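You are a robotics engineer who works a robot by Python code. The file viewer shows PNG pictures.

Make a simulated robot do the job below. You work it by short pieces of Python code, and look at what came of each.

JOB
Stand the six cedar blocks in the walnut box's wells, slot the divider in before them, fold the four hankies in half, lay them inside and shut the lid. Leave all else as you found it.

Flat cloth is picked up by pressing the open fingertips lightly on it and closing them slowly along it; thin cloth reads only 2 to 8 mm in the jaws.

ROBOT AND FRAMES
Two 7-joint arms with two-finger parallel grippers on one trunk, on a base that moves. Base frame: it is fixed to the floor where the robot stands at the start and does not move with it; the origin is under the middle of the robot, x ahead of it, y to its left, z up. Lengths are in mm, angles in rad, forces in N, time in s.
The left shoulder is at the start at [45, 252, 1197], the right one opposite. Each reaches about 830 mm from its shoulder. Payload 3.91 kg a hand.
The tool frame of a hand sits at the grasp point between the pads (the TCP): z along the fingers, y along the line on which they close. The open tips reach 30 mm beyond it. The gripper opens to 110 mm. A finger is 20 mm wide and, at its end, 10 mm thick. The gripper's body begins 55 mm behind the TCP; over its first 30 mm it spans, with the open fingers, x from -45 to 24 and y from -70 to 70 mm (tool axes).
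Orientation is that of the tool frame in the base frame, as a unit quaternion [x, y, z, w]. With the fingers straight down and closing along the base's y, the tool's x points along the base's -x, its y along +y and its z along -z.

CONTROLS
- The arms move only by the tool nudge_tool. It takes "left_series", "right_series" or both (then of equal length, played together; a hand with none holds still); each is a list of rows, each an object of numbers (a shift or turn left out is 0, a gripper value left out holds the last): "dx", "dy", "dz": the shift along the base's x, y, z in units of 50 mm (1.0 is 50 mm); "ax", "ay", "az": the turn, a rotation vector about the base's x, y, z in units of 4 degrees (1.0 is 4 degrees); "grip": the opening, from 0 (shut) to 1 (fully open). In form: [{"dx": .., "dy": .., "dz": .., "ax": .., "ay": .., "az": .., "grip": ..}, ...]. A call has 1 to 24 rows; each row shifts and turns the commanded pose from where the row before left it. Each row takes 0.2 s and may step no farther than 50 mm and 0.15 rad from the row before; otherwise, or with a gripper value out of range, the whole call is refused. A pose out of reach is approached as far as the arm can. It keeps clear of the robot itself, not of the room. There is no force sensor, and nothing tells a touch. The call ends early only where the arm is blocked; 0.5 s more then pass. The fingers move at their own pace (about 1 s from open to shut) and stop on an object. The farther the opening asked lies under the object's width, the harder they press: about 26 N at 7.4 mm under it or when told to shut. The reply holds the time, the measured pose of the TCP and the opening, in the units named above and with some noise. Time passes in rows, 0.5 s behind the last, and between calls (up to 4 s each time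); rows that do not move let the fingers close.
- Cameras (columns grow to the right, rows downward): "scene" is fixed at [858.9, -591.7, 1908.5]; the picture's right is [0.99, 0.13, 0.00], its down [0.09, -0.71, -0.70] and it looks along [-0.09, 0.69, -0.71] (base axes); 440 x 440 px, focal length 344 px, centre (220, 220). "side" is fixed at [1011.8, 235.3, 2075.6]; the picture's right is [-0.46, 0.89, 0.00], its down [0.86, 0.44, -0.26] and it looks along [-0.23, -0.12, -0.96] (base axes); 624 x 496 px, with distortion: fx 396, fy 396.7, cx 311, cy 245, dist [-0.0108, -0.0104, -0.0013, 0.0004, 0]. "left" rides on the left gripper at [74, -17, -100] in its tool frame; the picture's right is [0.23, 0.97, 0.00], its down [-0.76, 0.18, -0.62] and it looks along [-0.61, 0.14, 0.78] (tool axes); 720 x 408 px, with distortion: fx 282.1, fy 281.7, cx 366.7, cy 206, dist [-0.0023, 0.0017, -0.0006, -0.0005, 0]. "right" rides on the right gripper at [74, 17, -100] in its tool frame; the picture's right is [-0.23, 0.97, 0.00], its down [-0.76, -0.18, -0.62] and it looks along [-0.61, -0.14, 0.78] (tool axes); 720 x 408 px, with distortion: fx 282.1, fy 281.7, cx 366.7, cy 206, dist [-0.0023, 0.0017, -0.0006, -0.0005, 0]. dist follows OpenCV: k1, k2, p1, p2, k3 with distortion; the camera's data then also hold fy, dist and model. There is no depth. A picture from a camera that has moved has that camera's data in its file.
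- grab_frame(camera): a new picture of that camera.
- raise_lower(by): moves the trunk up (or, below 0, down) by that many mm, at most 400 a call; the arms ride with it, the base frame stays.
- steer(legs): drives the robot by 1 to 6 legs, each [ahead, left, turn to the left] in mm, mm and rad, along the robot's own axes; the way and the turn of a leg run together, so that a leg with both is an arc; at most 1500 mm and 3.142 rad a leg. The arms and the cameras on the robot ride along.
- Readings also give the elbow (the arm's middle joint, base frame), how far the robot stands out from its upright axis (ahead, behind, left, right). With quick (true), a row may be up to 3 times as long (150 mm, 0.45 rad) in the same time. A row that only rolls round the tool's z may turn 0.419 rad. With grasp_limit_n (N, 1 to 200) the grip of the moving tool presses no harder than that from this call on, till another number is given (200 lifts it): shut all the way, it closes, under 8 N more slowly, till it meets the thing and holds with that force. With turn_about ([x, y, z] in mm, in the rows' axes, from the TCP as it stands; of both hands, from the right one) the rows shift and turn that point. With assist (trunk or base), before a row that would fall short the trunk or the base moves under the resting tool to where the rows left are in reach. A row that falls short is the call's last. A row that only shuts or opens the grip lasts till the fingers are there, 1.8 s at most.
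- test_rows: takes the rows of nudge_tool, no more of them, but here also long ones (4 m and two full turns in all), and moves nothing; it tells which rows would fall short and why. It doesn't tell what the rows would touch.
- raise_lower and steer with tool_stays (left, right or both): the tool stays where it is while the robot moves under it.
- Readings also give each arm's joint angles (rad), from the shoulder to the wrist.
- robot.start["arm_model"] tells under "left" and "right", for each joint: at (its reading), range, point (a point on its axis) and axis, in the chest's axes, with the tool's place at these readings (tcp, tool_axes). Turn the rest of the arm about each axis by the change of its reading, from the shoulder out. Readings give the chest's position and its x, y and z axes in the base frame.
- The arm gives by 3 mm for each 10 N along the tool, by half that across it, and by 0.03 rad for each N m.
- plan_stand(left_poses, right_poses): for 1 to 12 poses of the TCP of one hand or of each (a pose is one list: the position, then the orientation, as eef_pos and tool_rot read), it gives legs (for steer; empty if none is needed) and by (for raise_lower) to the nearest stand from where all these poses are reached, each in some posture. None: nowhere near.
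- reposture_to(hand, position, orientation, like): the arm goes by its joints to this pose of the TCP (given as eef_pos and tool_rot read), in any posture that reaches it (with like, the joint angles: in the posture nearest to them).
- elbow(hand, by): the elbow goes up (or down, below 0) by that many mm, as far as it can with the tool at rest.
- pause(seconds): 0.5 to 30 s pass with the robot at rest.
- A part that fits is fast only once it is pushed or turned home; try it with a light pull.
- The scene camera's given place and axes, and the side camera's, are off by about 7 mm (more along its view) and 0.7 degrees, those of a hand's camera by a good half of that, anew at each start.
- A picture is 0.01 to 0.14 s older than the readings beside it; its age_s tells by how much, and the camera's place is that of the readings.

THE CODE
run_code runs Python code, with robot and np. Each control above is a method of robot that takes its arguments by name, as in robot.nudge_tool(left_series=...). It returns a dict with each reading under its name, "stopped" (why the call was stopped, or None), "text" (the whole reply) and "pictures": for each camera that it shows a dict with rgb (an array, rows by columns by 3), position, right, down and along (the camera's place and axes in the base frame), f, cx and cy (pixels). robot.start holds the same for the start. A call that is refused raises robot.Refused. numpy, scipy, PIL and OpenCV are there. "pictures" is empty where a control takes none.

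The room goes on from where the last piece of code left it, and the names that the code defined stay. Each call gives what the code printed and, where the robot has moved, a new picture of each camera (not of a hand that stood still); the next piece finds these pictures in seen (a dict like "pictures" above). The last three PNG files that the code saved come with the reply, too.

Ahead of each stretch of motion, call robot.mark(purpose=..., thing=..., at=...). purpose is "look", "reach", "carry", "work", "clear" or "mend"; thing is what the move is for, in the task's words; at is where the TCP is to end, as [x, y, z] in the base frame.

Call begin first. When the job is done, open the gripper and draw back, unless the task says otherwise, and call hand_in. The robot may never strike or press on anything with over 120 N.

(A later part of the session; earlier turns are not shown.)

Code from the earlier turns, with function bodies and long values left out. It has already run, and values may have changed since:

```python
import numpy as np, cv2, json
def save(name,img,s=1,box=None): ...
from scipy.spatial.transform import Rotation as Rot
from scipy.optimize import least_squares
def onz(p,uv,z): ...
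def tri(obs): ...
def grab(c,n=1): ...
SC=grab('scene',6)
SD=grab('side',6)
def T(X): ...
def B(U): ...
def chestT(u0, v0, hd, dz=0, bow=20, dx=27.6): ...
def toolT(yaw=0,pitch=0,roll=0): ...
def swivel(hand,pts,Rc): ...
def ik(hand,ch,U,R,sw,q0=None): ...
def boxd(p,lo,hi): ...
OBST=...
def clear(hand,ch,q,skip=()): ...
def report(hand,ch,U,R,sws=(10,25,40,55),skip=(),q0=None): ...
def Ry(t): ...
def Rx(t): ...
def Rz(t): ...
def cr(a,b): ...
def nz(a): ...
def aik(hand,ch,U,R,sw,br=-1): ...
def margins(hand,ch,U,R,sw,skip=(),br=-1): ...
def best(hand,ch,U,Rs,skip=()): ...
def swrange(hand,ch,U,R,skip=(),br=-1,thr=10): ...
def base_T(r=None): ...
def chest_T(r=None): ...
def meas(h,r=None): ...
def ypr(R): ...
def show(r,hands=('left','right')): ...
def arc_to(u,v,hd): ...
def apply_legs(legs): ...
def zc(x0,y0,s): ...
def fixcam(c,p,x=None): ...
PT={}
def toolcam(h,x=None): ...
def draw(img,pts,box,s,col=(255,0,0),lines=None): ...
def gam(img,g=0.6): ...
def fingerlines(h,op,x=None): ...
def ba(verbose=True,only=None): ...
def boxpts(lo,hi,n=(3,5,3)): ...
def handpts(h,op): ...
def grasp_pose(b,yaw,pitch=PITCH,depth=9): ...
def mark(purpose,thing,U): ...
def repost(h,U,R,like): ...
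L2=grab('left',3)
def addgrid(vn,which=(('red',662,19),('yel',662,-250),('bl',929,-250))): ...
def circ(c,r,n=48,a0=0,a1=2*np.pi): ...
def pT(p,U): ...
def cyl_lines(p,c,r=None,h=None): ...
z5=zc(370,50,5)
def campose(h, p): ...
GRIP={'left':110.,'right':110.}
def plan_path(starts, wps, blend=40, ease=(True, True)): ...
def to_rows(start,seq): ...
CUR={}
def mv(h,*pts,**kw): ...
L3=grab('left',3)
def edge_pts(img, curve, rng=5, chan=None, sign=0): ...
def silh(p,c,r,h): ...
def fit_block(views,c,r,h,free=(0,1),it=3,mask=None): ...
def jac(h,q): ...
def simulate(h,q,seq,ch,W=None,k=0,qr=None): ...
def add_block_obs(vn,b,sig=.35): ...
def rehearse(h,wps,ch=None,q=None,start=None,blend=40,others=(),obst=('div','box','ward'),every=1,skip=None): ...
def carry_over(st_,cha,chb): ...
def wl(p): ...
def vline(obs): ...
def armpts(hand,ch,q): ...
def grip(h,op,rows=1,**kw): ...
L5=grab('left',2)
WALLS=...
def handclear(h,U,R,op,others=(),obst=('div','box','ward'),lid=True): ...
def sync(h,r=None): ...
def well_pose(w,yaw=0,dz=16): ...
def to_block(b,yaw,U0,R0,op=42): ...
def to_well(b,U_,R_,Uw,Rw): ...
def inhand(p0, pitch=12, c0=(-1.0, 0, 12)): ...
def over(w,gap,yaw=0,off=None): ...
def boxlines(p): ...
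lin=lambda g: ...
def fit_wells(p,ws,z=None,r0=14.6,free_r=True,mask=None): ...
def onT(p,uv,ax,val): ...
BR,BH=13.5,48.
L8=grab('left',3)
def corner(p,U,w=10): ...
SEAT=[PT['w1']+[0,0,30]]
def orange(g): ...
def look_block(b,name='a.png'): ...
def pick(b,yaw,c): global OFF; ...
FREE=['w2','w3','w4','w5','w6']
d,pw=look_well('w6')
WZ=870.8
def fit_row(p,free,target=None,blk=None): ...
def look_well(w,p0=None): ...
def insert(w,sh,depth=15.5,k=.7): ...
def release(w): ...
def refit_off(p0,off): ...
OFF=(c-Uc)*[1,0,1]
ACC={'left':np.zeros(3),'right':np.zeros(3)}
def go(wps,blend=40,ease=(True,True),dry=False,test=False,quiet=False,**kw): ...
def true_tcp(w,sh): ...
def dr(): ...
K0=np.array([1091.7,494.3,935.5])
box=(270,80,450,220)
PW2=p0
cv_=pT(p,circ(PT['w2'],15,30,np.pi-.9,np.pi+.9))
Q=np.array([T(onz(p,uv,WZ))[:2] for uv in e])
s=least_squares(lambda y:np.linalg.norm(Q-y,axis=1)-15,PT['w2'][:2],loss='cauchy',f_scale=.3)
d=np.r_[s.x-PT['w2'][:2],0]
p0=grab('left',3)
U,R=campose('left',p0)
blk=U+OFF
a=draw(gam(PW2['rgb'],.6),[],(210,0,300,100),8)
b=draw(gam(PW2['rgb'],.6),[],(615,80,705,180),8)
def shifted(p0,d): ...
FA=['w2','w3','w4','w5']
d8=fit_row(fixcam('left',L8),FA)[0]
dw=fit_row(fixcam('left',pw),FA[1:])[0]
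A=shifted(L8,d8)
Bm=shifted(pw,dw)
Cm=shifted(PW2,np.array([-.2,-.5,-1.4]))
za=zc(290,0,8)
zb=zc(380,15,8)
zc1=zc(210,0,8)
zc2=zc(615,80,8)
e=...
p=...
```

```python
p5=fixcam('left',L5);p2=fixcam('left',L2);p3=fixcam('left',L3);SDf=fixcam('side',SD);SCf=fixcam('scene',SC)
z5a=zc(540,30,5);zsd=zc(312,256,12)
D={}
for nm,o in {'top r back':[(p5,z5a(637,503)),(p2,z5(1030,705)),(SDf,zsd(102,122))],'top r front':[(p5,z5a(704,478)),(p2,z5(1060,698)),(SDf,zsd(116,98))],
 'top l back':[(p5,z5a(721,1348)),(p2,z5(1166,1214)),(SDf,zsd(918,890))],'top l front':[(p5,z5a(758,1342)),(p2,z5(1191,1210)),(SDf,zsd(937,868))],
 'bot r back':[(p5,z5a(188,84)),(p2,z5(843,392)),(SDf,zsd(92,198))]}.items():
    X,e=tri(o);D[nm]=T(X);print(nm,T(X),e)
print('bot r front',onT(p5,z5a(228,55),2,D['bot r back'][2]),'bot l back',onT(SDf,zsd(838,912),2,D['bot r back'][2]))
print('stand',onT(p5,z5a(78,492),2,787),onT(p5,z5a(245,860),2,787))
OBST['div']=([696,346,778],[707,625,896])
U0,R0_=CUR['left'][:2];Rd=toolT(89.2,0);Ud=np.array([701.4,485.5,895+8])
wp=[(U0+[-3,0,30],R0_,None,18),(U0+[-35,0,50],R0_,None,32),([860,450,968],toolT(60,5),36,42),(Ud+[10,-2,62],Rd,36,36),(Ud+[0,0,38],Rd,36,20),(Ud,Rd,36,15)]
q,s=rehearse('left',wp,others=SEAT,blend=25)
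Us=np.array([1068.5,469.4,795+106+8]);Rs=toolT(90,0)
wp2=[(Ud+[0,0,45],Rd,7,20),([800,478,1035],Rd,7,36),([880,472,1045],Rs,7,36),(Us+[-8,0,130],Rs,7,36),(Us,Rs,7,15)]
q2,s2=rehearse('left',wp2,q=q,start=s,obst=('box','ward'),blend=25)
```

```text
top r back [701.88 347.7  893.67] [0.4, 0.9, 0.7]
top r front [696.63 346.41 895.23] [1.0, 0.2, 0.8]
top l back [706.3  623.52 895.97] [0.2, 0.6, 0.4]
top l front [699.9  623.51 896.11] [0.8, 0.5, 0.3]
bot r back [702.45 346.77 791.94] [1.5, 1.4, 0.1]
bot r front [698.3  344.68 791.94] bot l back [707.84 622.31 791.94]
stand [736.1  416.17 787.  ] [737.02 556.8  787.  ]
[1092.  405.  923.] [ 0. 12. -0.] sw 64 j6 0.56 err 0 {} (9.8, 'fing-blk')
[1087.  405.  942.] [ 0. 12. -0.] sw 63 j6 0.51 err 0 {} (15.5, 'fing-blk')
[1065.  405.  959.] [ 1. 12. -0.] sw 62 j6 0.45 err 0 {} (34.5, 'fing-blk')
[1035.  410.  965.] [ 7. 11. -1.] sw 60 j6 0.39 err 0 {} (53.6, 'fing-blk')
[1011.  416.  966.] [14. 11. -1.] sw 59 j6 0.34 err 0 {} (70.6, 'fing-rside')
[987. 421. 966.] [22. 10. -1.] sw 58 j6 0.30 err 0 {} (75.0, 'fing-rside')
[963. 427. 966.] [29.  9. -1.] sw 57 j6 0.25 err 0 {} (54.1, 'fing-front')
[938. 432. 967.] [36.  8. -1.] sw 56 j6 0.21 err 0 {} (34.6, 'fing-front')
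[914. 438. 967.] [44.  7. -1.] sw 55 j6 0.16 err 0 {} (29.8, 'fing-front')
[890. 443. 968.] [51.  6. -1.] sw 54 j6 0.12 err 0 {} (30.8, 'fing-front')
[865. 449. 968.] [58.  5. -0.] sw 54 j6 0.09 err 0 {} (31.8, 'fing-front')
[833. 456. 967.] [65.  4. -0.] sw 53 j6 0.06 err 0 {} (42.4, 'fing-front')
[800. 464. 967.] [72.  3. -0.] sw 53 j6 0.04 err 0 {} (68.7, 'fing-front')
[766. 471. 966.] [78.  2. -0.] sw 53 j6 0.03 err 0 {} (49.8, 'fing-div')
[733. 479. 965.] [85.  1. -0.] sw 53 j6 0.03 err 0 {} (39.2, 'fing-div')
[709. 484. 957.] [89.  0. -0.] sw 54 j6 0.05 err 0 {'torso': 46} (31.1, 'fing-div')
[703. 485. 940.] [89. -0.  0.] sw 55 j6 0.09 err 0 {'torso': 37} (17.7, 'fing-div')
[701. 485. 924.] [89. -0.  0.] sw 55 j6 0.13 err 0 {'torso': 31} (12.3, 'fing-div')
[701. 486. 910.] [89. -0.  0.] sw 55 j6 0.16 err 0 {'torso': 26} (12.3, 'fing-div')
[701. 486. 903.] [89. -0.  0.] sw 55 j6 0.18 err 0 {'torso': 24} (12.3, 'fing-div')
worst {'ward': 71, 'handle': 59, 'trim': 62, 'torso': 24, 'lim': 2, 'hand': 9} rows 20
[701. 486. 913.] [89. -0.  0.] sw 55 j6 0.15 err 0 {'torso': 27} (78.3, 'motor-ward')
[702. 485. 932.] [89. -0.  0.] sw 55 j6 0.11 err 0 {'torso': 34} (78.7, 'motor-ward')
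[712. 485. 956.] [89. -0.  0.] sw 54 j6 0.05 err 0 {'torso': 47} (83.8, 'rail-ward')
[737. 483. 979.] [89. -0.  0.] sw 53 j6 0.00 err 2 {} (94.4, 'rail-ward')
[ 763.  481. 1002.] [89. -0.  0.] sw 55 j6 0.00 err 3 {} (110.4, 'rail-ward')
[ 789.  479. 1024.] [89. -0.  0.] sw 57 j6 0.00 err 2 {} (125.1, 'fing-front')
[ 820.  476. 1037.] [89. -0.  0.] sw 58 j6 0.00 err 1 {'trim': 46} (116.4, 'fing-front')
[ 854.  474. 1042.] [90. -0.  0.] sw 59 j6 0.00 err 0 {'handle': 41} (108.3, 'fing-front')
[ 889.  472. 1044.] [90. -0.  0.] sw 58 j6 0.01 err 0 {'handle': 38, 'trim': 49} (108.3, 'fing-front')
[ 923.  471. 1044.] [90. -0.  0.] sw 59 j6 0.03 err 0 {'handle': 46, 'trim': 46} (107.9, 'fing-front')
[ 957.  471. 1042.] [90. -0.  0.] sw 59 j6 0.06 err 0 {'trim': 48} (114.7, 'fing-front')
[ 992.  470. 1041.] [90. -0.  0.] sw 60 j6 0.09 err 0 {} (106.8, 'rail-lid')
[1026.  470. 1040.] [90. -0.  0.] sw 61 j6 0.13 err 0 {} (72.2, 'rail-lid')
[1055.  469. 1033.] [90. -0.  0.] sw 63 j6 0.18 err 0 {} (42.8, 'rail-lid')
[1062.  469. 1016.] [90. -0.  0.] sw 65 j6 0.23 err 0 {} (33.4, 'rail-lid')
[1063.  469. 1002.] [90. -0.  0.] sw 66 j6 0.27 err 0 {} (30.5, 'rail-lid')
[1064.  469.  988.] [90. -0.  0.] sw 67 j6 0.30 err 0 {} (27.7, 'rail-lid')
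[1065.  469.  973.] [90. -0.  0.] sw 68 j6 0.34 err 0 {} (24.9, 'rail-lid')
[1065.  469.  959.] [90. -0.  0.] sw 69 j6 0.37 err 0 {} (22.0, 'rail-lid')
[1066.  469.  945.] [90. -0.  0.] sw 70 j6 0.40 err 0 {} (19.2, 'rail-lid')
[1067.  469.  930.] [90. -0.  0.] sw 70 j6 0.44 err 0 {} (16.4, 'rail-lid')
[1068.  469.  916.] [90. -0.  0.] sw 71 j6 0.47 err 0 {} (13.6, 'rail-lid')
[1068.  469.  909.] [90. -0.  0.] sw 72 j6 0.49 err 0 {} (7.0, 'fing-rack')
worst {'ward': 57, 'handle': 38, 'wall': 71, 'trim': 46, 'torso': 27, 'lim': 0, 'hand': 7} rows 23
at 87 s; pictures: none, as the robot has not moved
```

```python
mark('clear','cedar block',CUR['left'][0]+[-10,0,45]);grip('left',31.5);FREE.remove('w2');SEAT.append(PT['w2']+[0,0,30]);dr()
U0,R0_=CUR['left'][:2]
for pit in(8,14):
    print('pitch',pit)
    Rd=toolT(89.1,pit);Ud=np.array([701.3,485.3,895.5-8])-Rd@[0,0,21]
    wp=[(U0+[-2,0,30],R0_,None,18),(U0+[-35,0,50],R0_,None,32),([860,450,964],toolT(60,14),34,42),(Ud+[12,-2,52],Rd,34,36),(Ud+[0,0,34],Rd,34,20),(Ud,Rd,34,15)]
    q,s=rehearse('left',wp,others=SEAT,blend=25,every=4)
    Rs=toolT(90,pit);Us=np.array([1068.5,469.4,795+103-8])-Rs@[0,0,21]
    wp2=[(Ud+[0,0,40],Rd,7,20),([830,474,1040],Rd,7,36),([900,468,1048],Rs,7,36),(Us+[-8,0,130],Rs,7,36),(Us,Rs,7,15)]
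    q2,s2=rehearse('left',wp2,q=q,start=s,obst=('box','ward'),blend=25,every=3)
```

```text
grip [('left', 31.7, array([1092.8,  404.7,  914.8]))] None 87.3
pitch 8
[1091.  404.  923.] [ 0. 12. -0.] sw 64 j6 0.56 err 0 {} (1.6, 'fing-blk')
[1007.  415.  964.] [15. 13.  0.] sw 59 j6 0.36 err 0 {} (66.0, 'fing-rside')
[908. 439. 964.] [45. 14.  0.] sw 56 j6 0.22 err 0 {} (26.5, 'fing-front')
[788. 465. 962.] [74. 11. -0.] sw 54 j6 0.11 err 0 {} (64.3, 'fing-div')
[701. 482. 930.] [89.  8. -0.] sw 56 j6 0.18 err 0 {'torso': 19} (11.7, 'fing-div')
[701. 482. 908.] [89.  8. -0.] sw 56 j2 0.23 err 0 {'torso': 11} (11.1, 'fing-div')
worst {'handle': 69, 'trim': 72, 'torso': 11, 'lim': 9, 'hand': 1} rows 19
[701. 482. 918.] [89.  8. -0.] sw 56 j6 0.21 err 0 {'torso': 14} (87.0, 'motor-ward')
[750. 479. 983.] [89.  8. -0.] sw 52 j6 0.00 err 0 {} (110.6, 'rail-ward')
[ 839.  473. 1040.] [89.  8. -0.] sw 59 j6 0.00 err 2 {'handle': 48} (109.6, 'fing-front')
[ 945.  468. 1046.] [90.  8.  0.] sw 61 j6 0.03 err 0 {'trim': 46} (113.1, 'fing-front')
[1049.  467. 1039.] [90.  8.  0.] sw 64 j6 0.15 err 0 {} (48.5, 'rail-lid')
[1064.  466.  992.] [90.  8.  0.] sw 68 j6 0.28 err 0 {} (27.9, 'rail-lid')
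[1066.  466.  948.] [90.  8.  0.] sw 71 j6 0.40 err 0 {} (19.2, 'rail-lid')
[1068.  466.  911.] [90.  8.  0.] sw 74 j6 0.49 err 0 {} (7.7, 'fing-rack')
worst {'ward': 57, 'handle': 37, 'wall': 71, 'trim': 46, 'torso': 14, 'lim': 0, 'hand': 7} rows 22
pitch 14
[1091.  404.  922.] [ 0. 12. -0.] sw 64 j6 0.56 err 0 {} (1.6, 'fing-blk')
[1007.  415.  964.] [15. 13.  0.] sw 59 j6 0.37 err 0 {} (66.0, 'fing-rside')
[908. 439. 964.] [45. 14.  0.] sw 56 j6 0.22 err 0 {} (26.5, 'fing-front')
[788. 464. 962.] [74. 14.  0.] sw 54 j6 0.13 err 0 {} (64.4, 'fing-div')
[701. 480. 930.] [89. 14.  0.] sw 57 j2 0.21 err 0 {'torso': 9} (11.6, 'fing-div')
[701. 480. 908.] [89. 14.  0.] sw 57 j2 0.19 err 0 {'torso': 0} (11.1, 'fing-div')
worst {'handle': 69, 'trim': 72, 'torso': 0, 'lim': 13, 'hand': 1} rows 19
[701. 480. 918.] [89. 14.  0.] sw 57 j2 0.20 err 0 {'torso': 4} (94.1, 'motor-ward')
[750. 478. 983.] [89. 14.  0.] sw 53 j6 0.03 err 0 {} (116.9, 'rail-ward')
[ 839.  473. 1040.] [89. 14.  0.] sw 60 j6 0.00 err 4 {'handle': 49} (109.2, 'fing-front')
[ 945.  467. 1046.] [90. 14.  0.] sw 62 j6 0.02 err 0 {'trim': 45} (112.6, 'fing-front')
[1049.  465. 1038.] [90. 14.  0.] sw 66 j6 0.14 err 0 {} (48.0, 'rail-lid')
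[1064.  464.  992.] [90. 14.  0.] sw 70 j6 0.28 err 0 {} (27.3, 'rail-lid')
[1066.  464.  947.] [90. 14.  0.] sw 73 j6 0.39 err 0 {} (18.6, 'rail-lid')
[1068.  464.  910.] [90. 14.  0.] sw 76 j6 0.48 err 0 {} (6.8, 'fing-rack')
worst {'ward': 56, 'handle': 37, 'wall': 71, 'trim': 45, 'torso': 4, 'lim': 0, 'hand': 6} rows 22
at 87 s; pictures: scene, left, side
```

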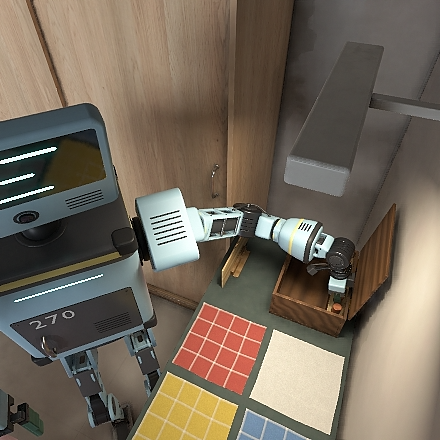

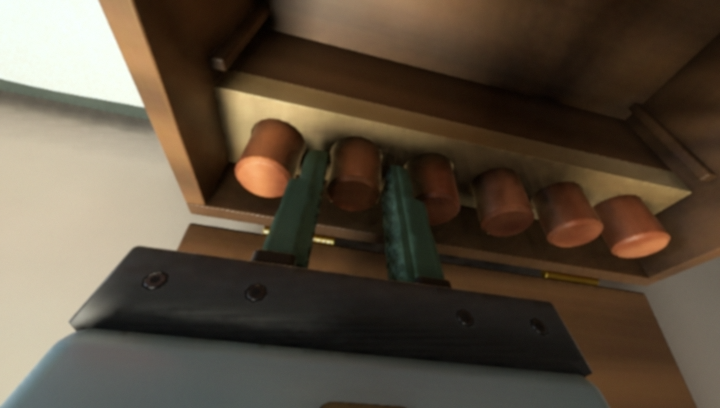

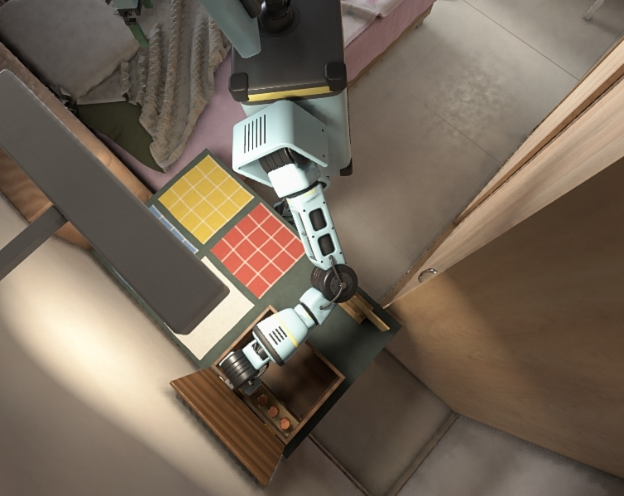

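```python
DP=4
Rd=toolT(89.1,DP);Ud=np.array([701.3,485.3,895.5-8])-Rd@[0,0,21]
wp=[(U0+[-2,0,30],R0_,None,18),(U0+[-35,0,50],R0_,None,32),([860,450,964],toolT(60,12),34,42),(Ud+[14,-2,48],Rd,34,36),(Ud+[0,0,29],Rd,34,18)]
q,s=rehearse('left',wp,others=SEAT,blend=25,every=0)
mv('left',*wp,blend=25,test=True)
mark('reach','divider',Ud)
r=mv('left',*wp,blend=25)
D1=grab('left',3);p=fixcam('left',D1)
def divlines(p,c,yaw=-.9,H=103,tilt=0,roll=0,L=276):
    Rm=Rot.from_euler('ZYX',[yaw,tilt,roll],degrees=True).as_matrix();f=lambda x,y,z:c+Rm@[x,y*L/2,z]
    seg=lambda a,b:pT(p,np.linspace(a,b,30))
    return [seg(f(x,-.45,0),f(x,1,0)) for x in(-3,3)]+[seg(f(x,-.8,-H),f(x,1,-H)) for x in(3,)]+[seg(f(3,1,0),f(3,1,-H)),seg(f(3,1,0),f(-3,1,0))]
save('a.png',draw(gam(D1['rgb'],.8),[],(220,0,520,300),4,(0,255,255),divlines(p,np.array([701.3,485.3,895.3]))))
```

```text
worst {'handle': 69, 'trim': 72, 'torso': 29, 'lim': 7, 'hand': 1} rows 17
17 rows: every row is in reach
t 91.2 stopped None base [448.7 -21.  -45. ] chest [ 437.1   -7.2 1261.7] bow 7.2 out [398.0, 351.0, 586.0, 457.0]
  left [701.2 482.8 933.3] ypr [89.4  4.  -0.4] open 33.8 q [-0.84 -0.13  1.52  2.19  0.94 -1.77  1.19] sw 63 elbow [ 422.  343. 1068.] {'torso': 31}
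   err left [ 1.73 -1.64 -2.42] [-0.   -0.26  0.18] rows 17
at 91 s; pictures: scene, left, side, a.png
```

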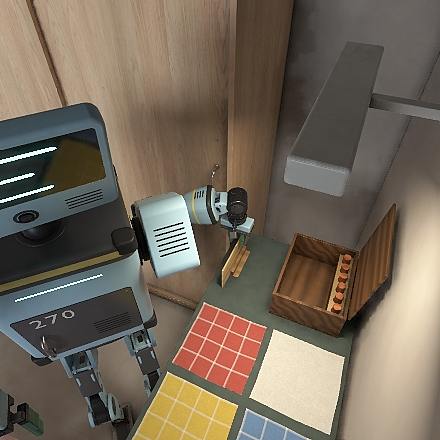

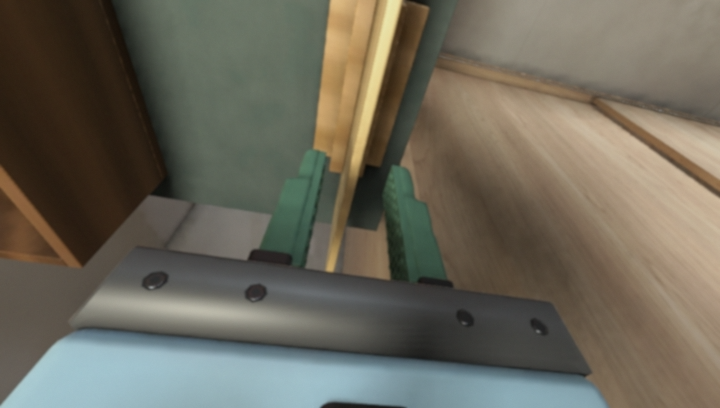

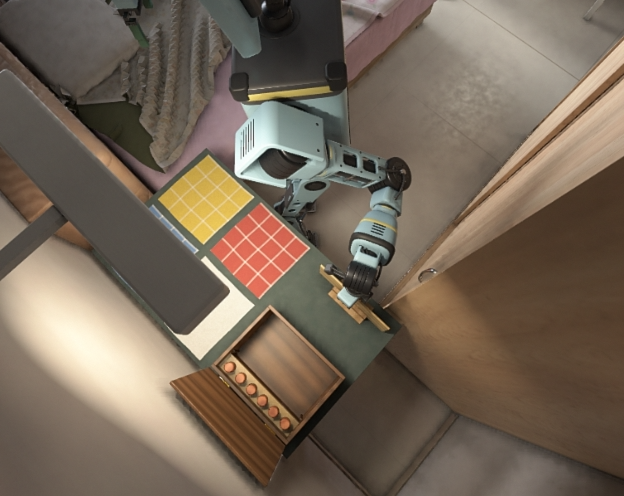

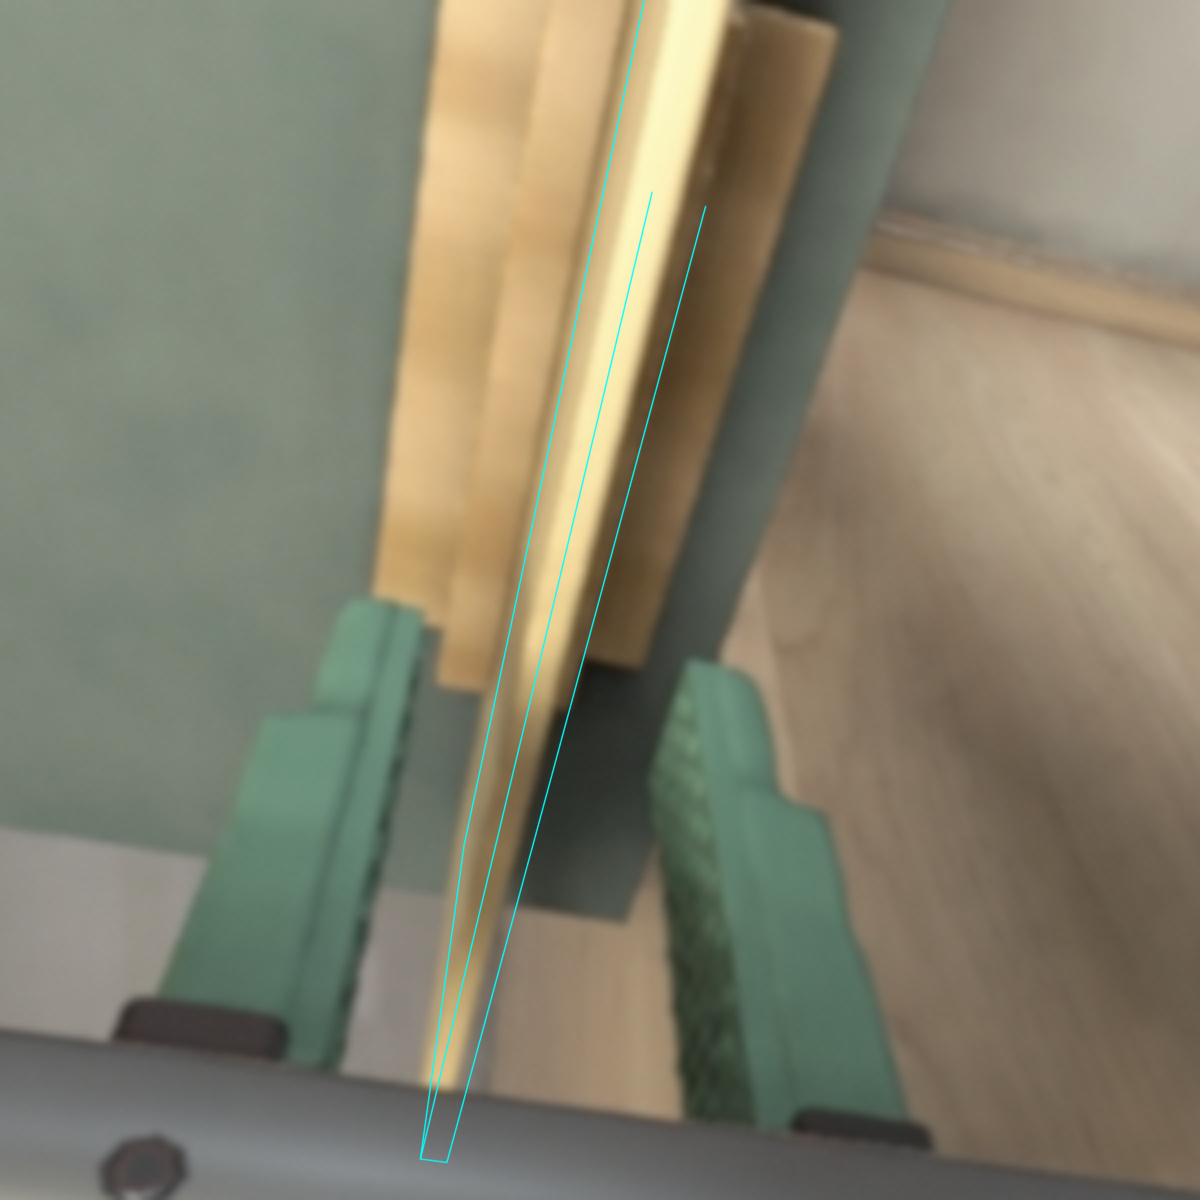

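```python
def line_edge(p,a,b,n=30,rng=4,chan=lin,sign=0,ax=2):
    a=np.array(a,float);b=np.array(b,float);cv_=pT(p,np.linspace(a,b,n));e,nn,m=edge_pts(p['rgb'],cv_,rng,chan,sign);ok=(m>.3*np.median(m))&(e[:,1]>2)
    return np.array([onT(p,uv,ax,a[ax]) for uv in e[ok]])
def uv_line(Q,v0=469.4):
    s=least_squares(lambda y:Q[:,0]-y[0]-y[1]*(Q[:,1]-v0),[Q[:,0].mean(),0],loss='cauchy',f_scale=.2);return s.x[0],-np.degrees(s.x[1]),np.median(np.abs(s.fun))
print('front edge',uv_line(line_edge(p,[700,410,895.3],[701.5,490,895.3],rng=4),485))
print('back edge',uv_line(line_edge(p,[706,410,895.3],[707.5,490,895.3],rng=3),485))
zd=zc(220,0,4);print(onT(p,zd(457,1088),2,895.3),onT(p,zd(423,1085),2,895.3),onT(p,zd(460,805),2,792),CUR['left'][0])
```

```text
front edge (np.float64(701.5016110198405), np.float64(-0.9209826086312176), np.float64(0.030662875075167684))
back edge (np.float64(706.7402400134848), np.float64(-0.8543110522483739), np.float64(0.06042424898440682))
[701.92 593.99 895.3 ] [708.96 594.54 895.3 ] [709.55 608.63 792.  ] [703.   482.2  935.03]
at 91 s; pictures: none, as the robot has not moved
```

```python
Ud[0]=704.0
r=mv('left',(Ud,Rd,None,12));r=grip('left',0)
D2=grab('left',3);p=fixcam('left',D2);print(campose('left',D2)[0],ypr(campose('left',D2)[1]),K0+ACC['left'])
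save('a.png',draw(gam(D2['rgb'],.8),[],(220,0,520,300),4))
```

```text
t 92.3 stopped None base [448.7 -21.  -45. ] chest [ 437.    -7.3 1261.7] bow 7.2 out [398.0, 345.0, 589.0, 457.0]
  left [700.5 484.4 909.9] ypr [89.2  3.8  0.1] open 33.8 q [-0.82 -0.14  1.47  2.14  0.88 -1.72  1.17] sw 63 elbow [ 429.  338. 1063.] {'torso': 31}
   err left [-0.99  1.22  0.86] [-0.2   0.28  0.14] rows 4
grip [('left', 5.6, array([702.1, 485.3, 909.9]))] None 93.1
[702.07 485.31 909.89] [88.76  3.89  0.13] [702.27 485.47 910.87]
at 93 s; pictures: scene, left, side, a.png
```

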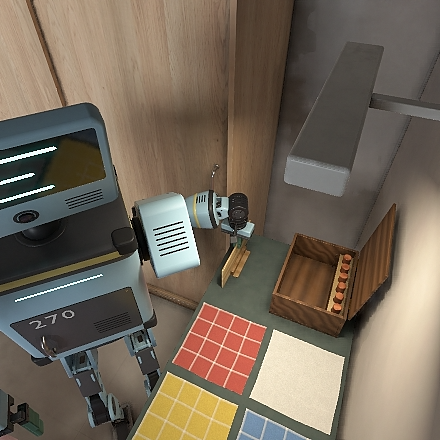

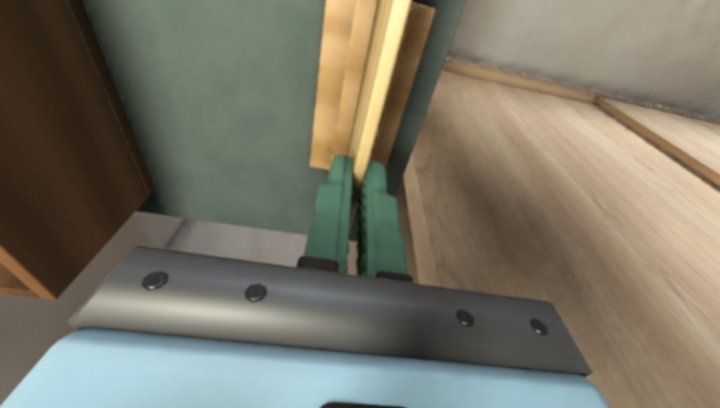

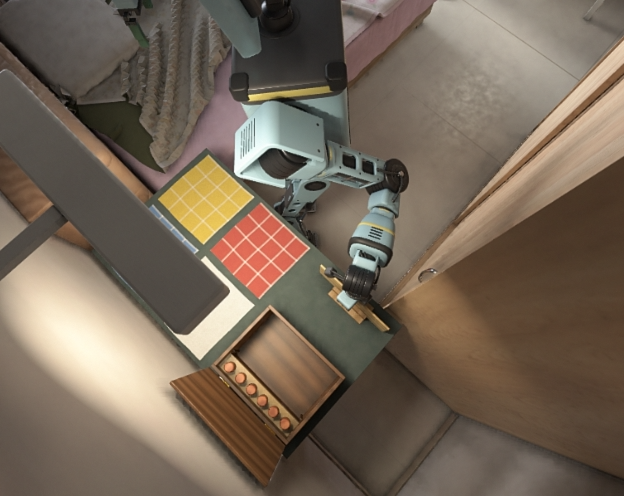

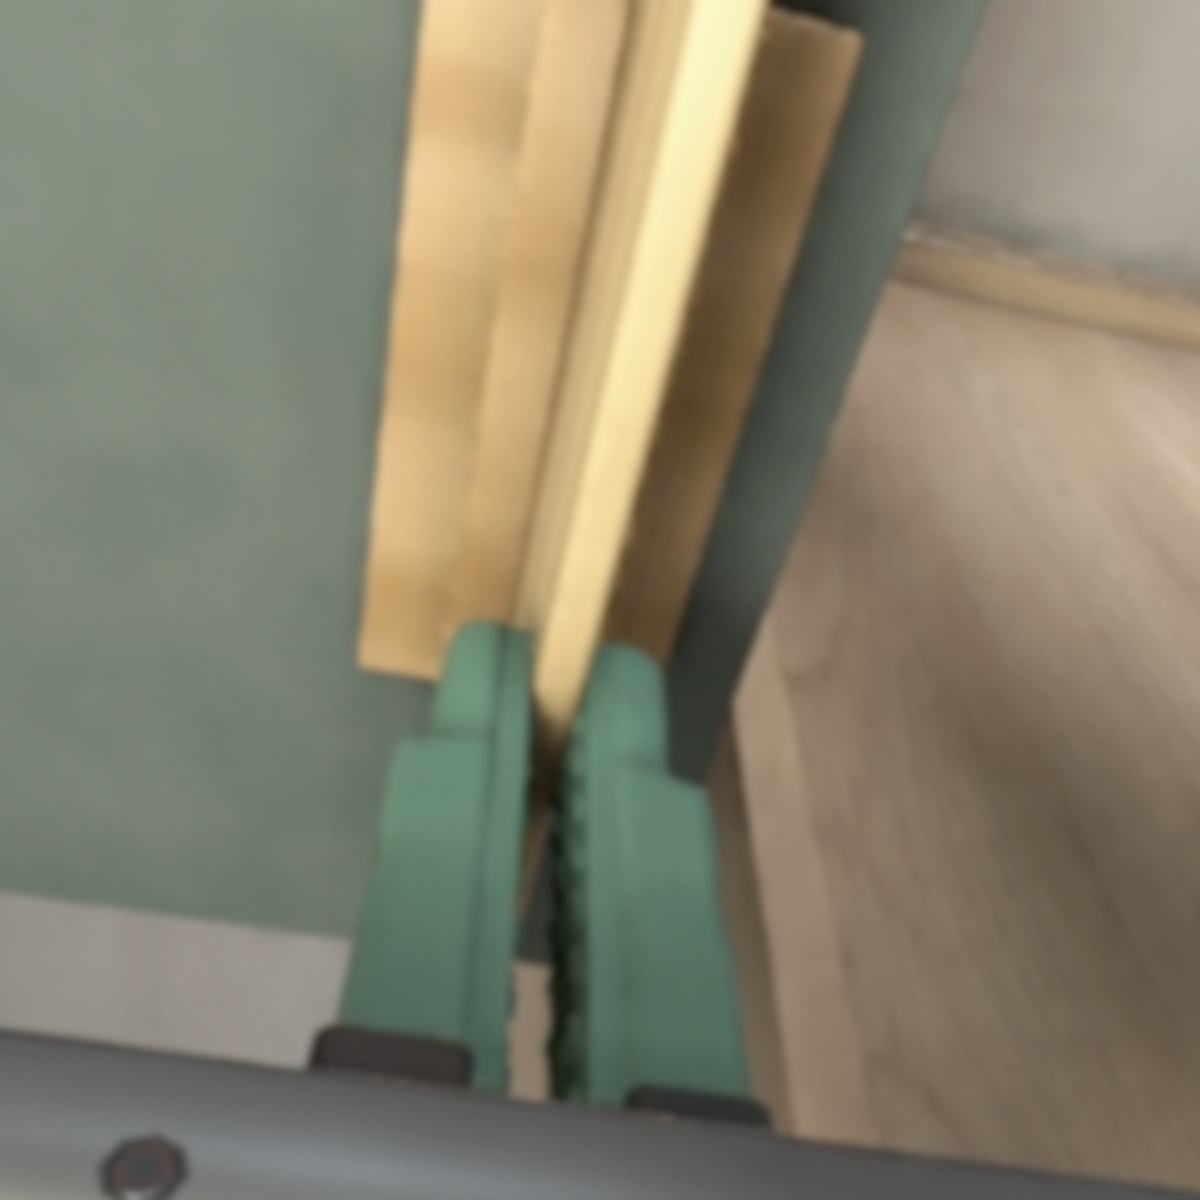

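```python
SDg=grab('side',6);SCg=grab('scene',6)
Ug_=np.array([702.1,485.35,910.2]);Rg_=toolT(88.95,3.9)
DOFF=np.array([0,0.05,895.4-910.2])
def lean(R,a):return Rot.from_euler('y',-a,degrees=True).as_matrix()@R
SKIP=('div',)
dr();U0,R0_=CUR['left'][:2];Rs=Rz(np.radians(1.05))@R0_
Uo=np.array([1068.6,469.35,906.3+6+103.4+14.8])
wp=[(U0+[0,0,38],R0_,None,14),([800,478,1020],lean(Rs,9),None,34),([880,472,1046],lean(Rs,9),None,36),(Uo+[-30,0,14],lean(Rs,1),None,36),(Uo,Rs,None,14)]
q2,s2=rehearse('left',wp,obst=('box','ward'),blend=[12,40,40,20,0],every=2)
sq=mv('left',*wp,blend=[12,40,40,20,0],test=True)['left']
def divpts(U,R):return (boxpts([-3,-138,-118.2],[3,138,-14.8],(2,15,4))@Rz(np.radians(-1.05)).T)@R0_@R.T+U
for U,R,g in sq:
    X=divpts(U,R);print(U.round(0),'bottom %.0f u %.0f'%(X[:,2].min(),X[X[:,2].argmin(),0]),'%.1f'%min(boxd(X,*w).min() for w in WALLS.values()))
```

```text
[702. 485. 918.] [89.  4.  0.] sw 63 j6 0.27 err 0 {'torso': 32} (82.0, 'motor-ward')
[705. 485. 949.] [89.  4. -0.] sw 63 j6 0.20 err 0 {'torso': 39} (84.0, 'motor-ward')
[758. 481. 989.] [90.  4. -5.] sw 58 j6 0.14 err 0 {} (107.4, 'rail-ward')
[ 817.  477. 1024.] [90.  4. -9.] sw 54 j6 0.09 err 0 {} (107.7, 'fing-front')
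[ 885.  472. 1043.] [90.  4. -8.] sw 53 j6 0.06 err 0 {} (106.4, 'fing-front')
[ 957.  471. 1045.] [90.  4. -5.] sw 55 j6 0.06 err 0 {} (118.3, 'fing-front')
[1028.  470. 1044.] [90.  4. -1.] sw 58 j6 0.10 err 0 {} (72.7, 'rail-lid')
[1062.  469. 1033.] [90.  4. -0.] sw 61 j6 0.16 err 0 {} (35.1, 'rail-lid')
[1069.  469. 1030.] [90.  4.  0.] sw 61 j6 0.17 err 0 {} (28.2, 'rail-lid')
worst {'ward': 66, 'handle': 51, 'wall': 71, 'trim': 55, 'torso': 32, 'lim': 5, 'hand': 28} rows 16
16 rows: every row is in reach
[702. 485. 918.] bottom 800 u 697 183.3
[702. 485. 932.] bottom 814 u 697 183.3
[705. 485. 949.] bottom 831 u 701 179.6
[730. 483. 969.] bottom 851 u 731 150.4
[758. 481. 989.] bottom 871 u 764 118.7
[ 786.  479. 1008.] bottom 891 u 798 86.5
[ 817.  477. 1024.] bottom 907 u 832 53.3
[ 850.  474. 1036.] bottom 919 u 866 23.8
[ 885.  472. 1043.] bottom 926 u 900 20.1
[ 921.  471. 1046.] bottom 928 u 932 21.9
[ 957.  471. 1045.] bottom 927 u 964 21.3
[ 993.  470. 1045.] bottom 927 u 997 20.8
[1028.  470. 1044.] bottom 926 u 1028 20.0
[1049.  469. 1039.] bottom 921 u 1048 15.1
[1062.  469. 1033.] bottom 915 u 1060 9.3
[1069.  469. 1030.] bottom 912 u 1072 6.3
at 93 s; pictures: scene, side
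```

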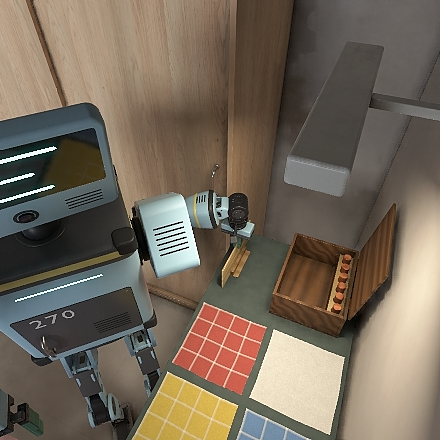

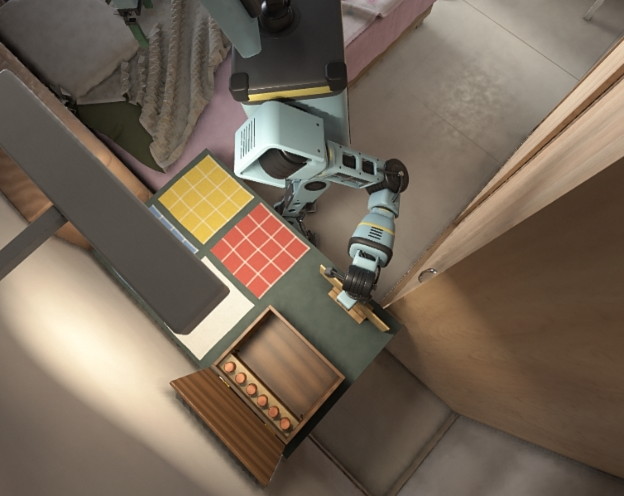

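```python
wp[0]=(U0+[0,0,42],R0_,None,14)
mark('carry','divider',[1068.6,469.35,913])
r=mv('left',*wp,blend=[12,40,40,20,0])
D3=grab('left',3);SD3=grab('side',8);SC3=grab('scene',6)
print(campose('left',D3)[0],ypr(campose('left',D3)[1]),K0+ACC['left'])
def slotlines(p):
    seg=lambda a,b:pT(p,np.linspace(a,b,30))
    return [(seg([1073,329.5,871],[1073,609.3,871]),(255,255,0)),(seg([1064,329.5,871],[1064,609.3,871]),(255,0,255)),(seg([901,609.3,906.3],[1120,609.3,906.3]),(255,255,0)),(seg([901,329.5,906.3],[1120,329.5,906.3]),(255,255,0))]
def held(p,U,R):
    f=lambda x,y,z:U+R@Rg_.T@Rz(np.radians(-1.05))@[x,y*138,-14.8-z*103.4];seg=lambda a,b:pT(p,np.linspace(a,b,30))
    return [seg(f(x,-.5 if 'dist' in p and p['f']<300 else -1,z),f(x,1,z)) for x in(-3,3) for z in(0,1)]+[seg(f(-3,y,z),f(3,y,z)) for y in((1,) if p['f']<300 else(-1,1)) for z in(0,1)]
U,R=campose('left',D3);p=fixcam('left',D3)
save('a.png',np.hstack([draw(gam(D3['rgb'],.8),[],(290,0,450,290),4,(0,255,255),held(p,U,R)+slotlines(p)),draw(gam(D3['rgb'],.8),[],(290,0,450,290),4)]))
save('b.png',draw(gam(SD3['rgb'],.8),[],(205,335,325,455),10,(0,255,255),held(SDf,U,R)+slotlines(SDf)))
```

```text
t 97.0 stopped None base [448.7 -21.  -45. ] chest [ 434.7   -6.8 1262.4] bow 6.9 out [398.0, 280.0, 837.0, 457.0]
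  left [1067.3  469.  1028.3] ypr [90.1  3.7 -0.2] open 5.5 q [-0.74  1.03  1.26  1.38  1.09 -1.81  1.61] sw 63 elbow [ 763.  445. 1157.] {}
   err left [ 0.08  0.64 -1.79] [-0.1  -0.16  0.22] rows 17
[1068.68  469.99 1028.71] [90.04  3.79 -0.03] [1068.6   469.35 1030.5 ]
at 97 s; pictures: scene, left, side, a.png, b.png
```

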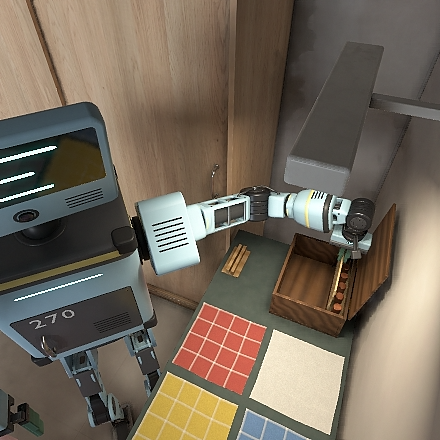

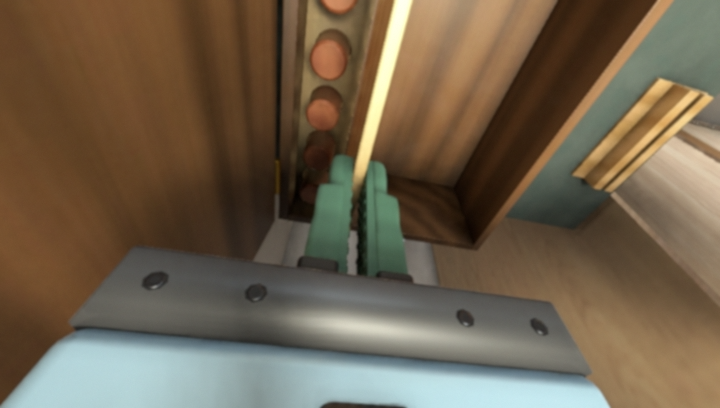

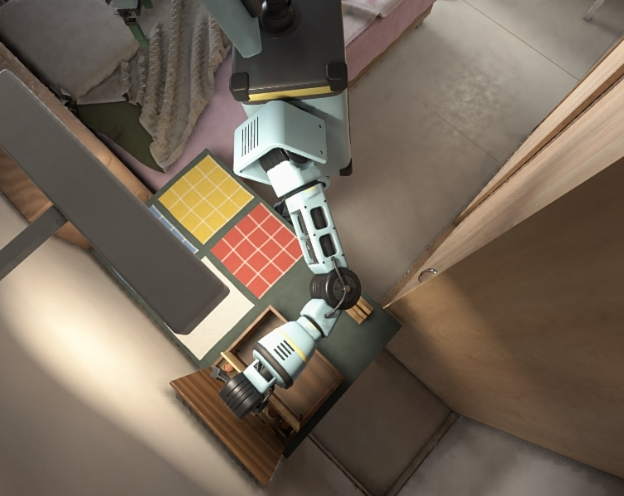

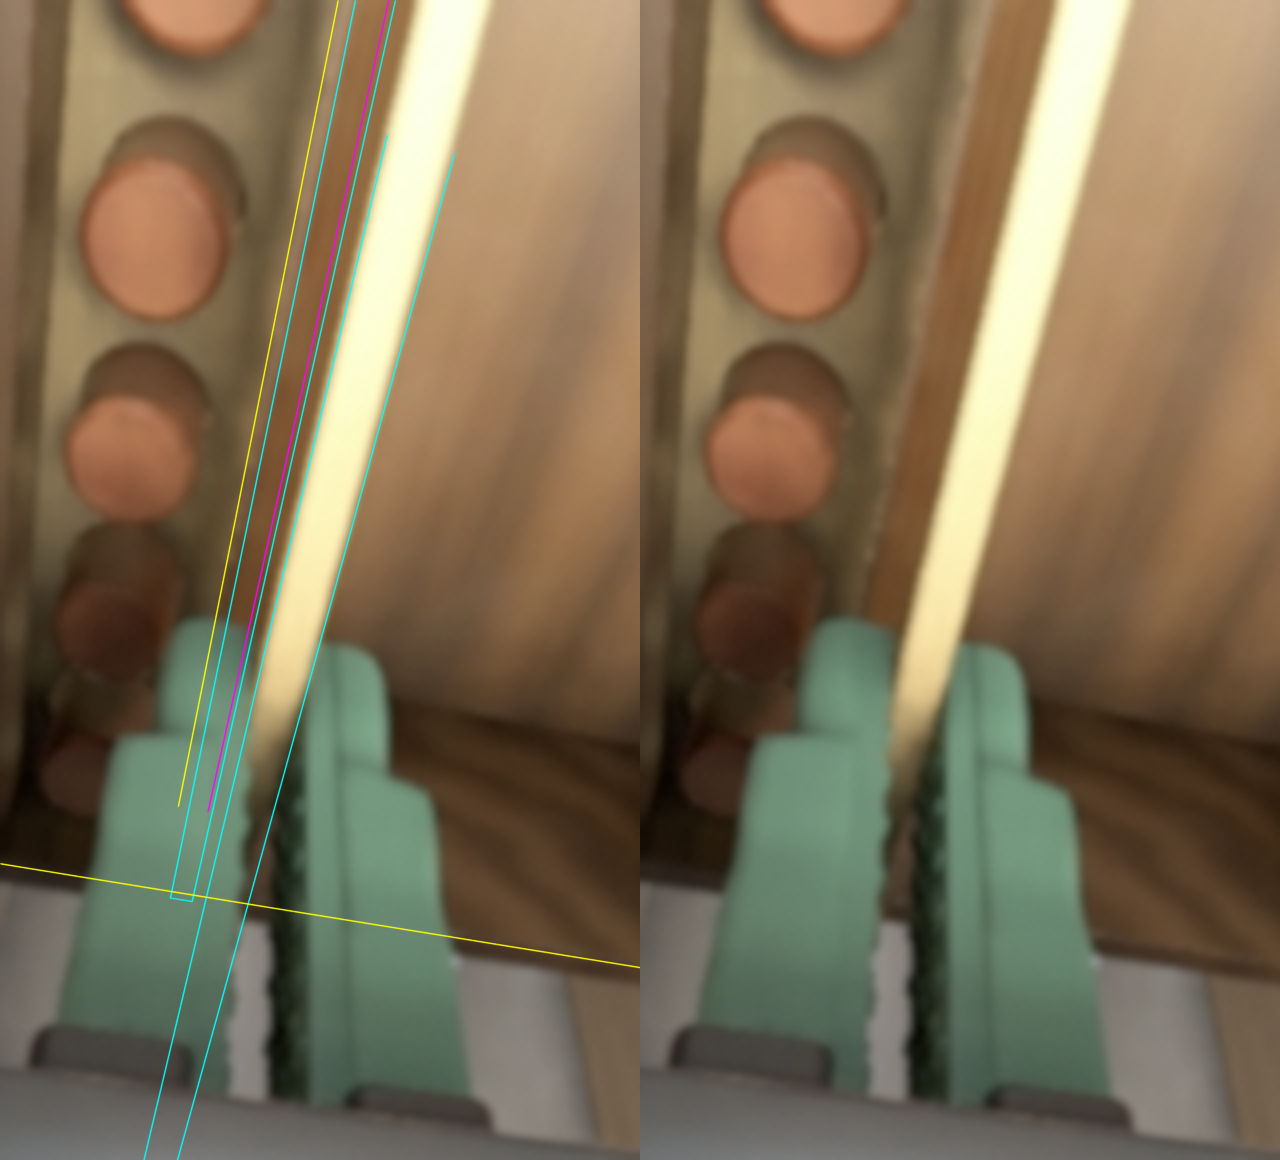

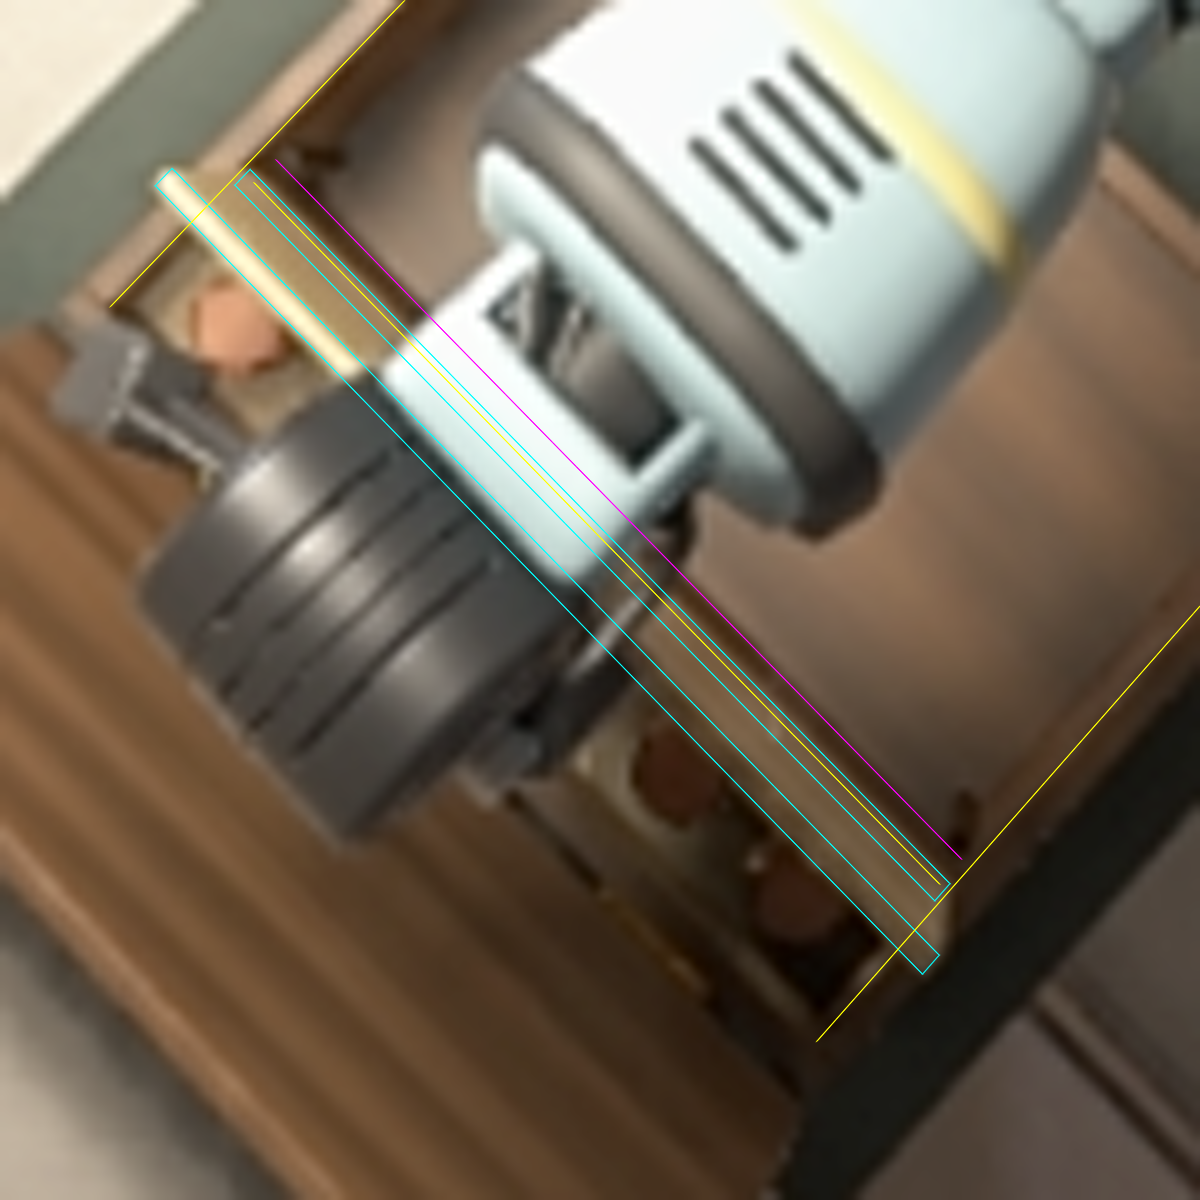

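```python
U,R,_=CUR['left']
r=mv('left',(U+[0,-.4,-36],R,None,8))
D4=grab('left',3);SD4=grab('side',8)
U,R=campose('left',D4);p=fixcam('left',D4);print(U,ypr(R),K0+ACC['left'])
zb_=U[2]-118.2
print('bottom back edge',uv_line(line_edge(p,[U[0]+3,400,zb_],[U[0]+3,510,zb_],rng=2)))
print('rack edge',uv_line(line_edge(p,[1073.3,400,871],[1073.3,510,871],rng=1.5)))
save('a.png',np.hstack([draw(gam(D4['rgb'],.8),[],(300,0,440,180),5,(0,255,255),held(p,U,R)+slotlines(p)),draw(gam(D4['rgb'],.8),[],(300,0,440,180),5)]))
save('b.png',np.hstack([draw(gam(SD4['rgb'],.6),[],(212,338,252,378),18,(0,255,255),held(SDf,U,R)+slotlines(SDf)),draw(gam(SD4['rgb'],.5),[],(275,405,315,445),18,(0,255,255),held(SDf,U,R)+slotlines(SDf))]))
```

```text
t 98.5 stopped None base [448.7 -21.  -45. ] chest [ 434.6   -6.7 1262.5] bow 6.9 out [398.0, 280.0, 837.0, 457.0]
  left [1066.9  469.2  992.2] ypr [90.1  3.7 -0.2] open 5.5 q [-0.73  1.01  1.17  1.35  1.1  -1.71  1.61] sw 67 elbow [ 757.  447. 1152.] {}
   err left [-0.26  0.23 -0.38] [ 0.01  0.01 -0.08] rows 6
[1068.43  469.82  992.32] [89.96  3.8  -0.03] [1068.6   468.95  994.5 ]
bottom back edge (np.float64(1072.247050115443), np.float64(0.19446884345987875), np.float64(0.0916006351657527))
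rack edge (np.float64(1072.9154357733842), np.float64(-0.011982839646060795), np.float64(0.04160160232901626))
at 98 s; pictures: scene, left, side, a.png, b.png
```

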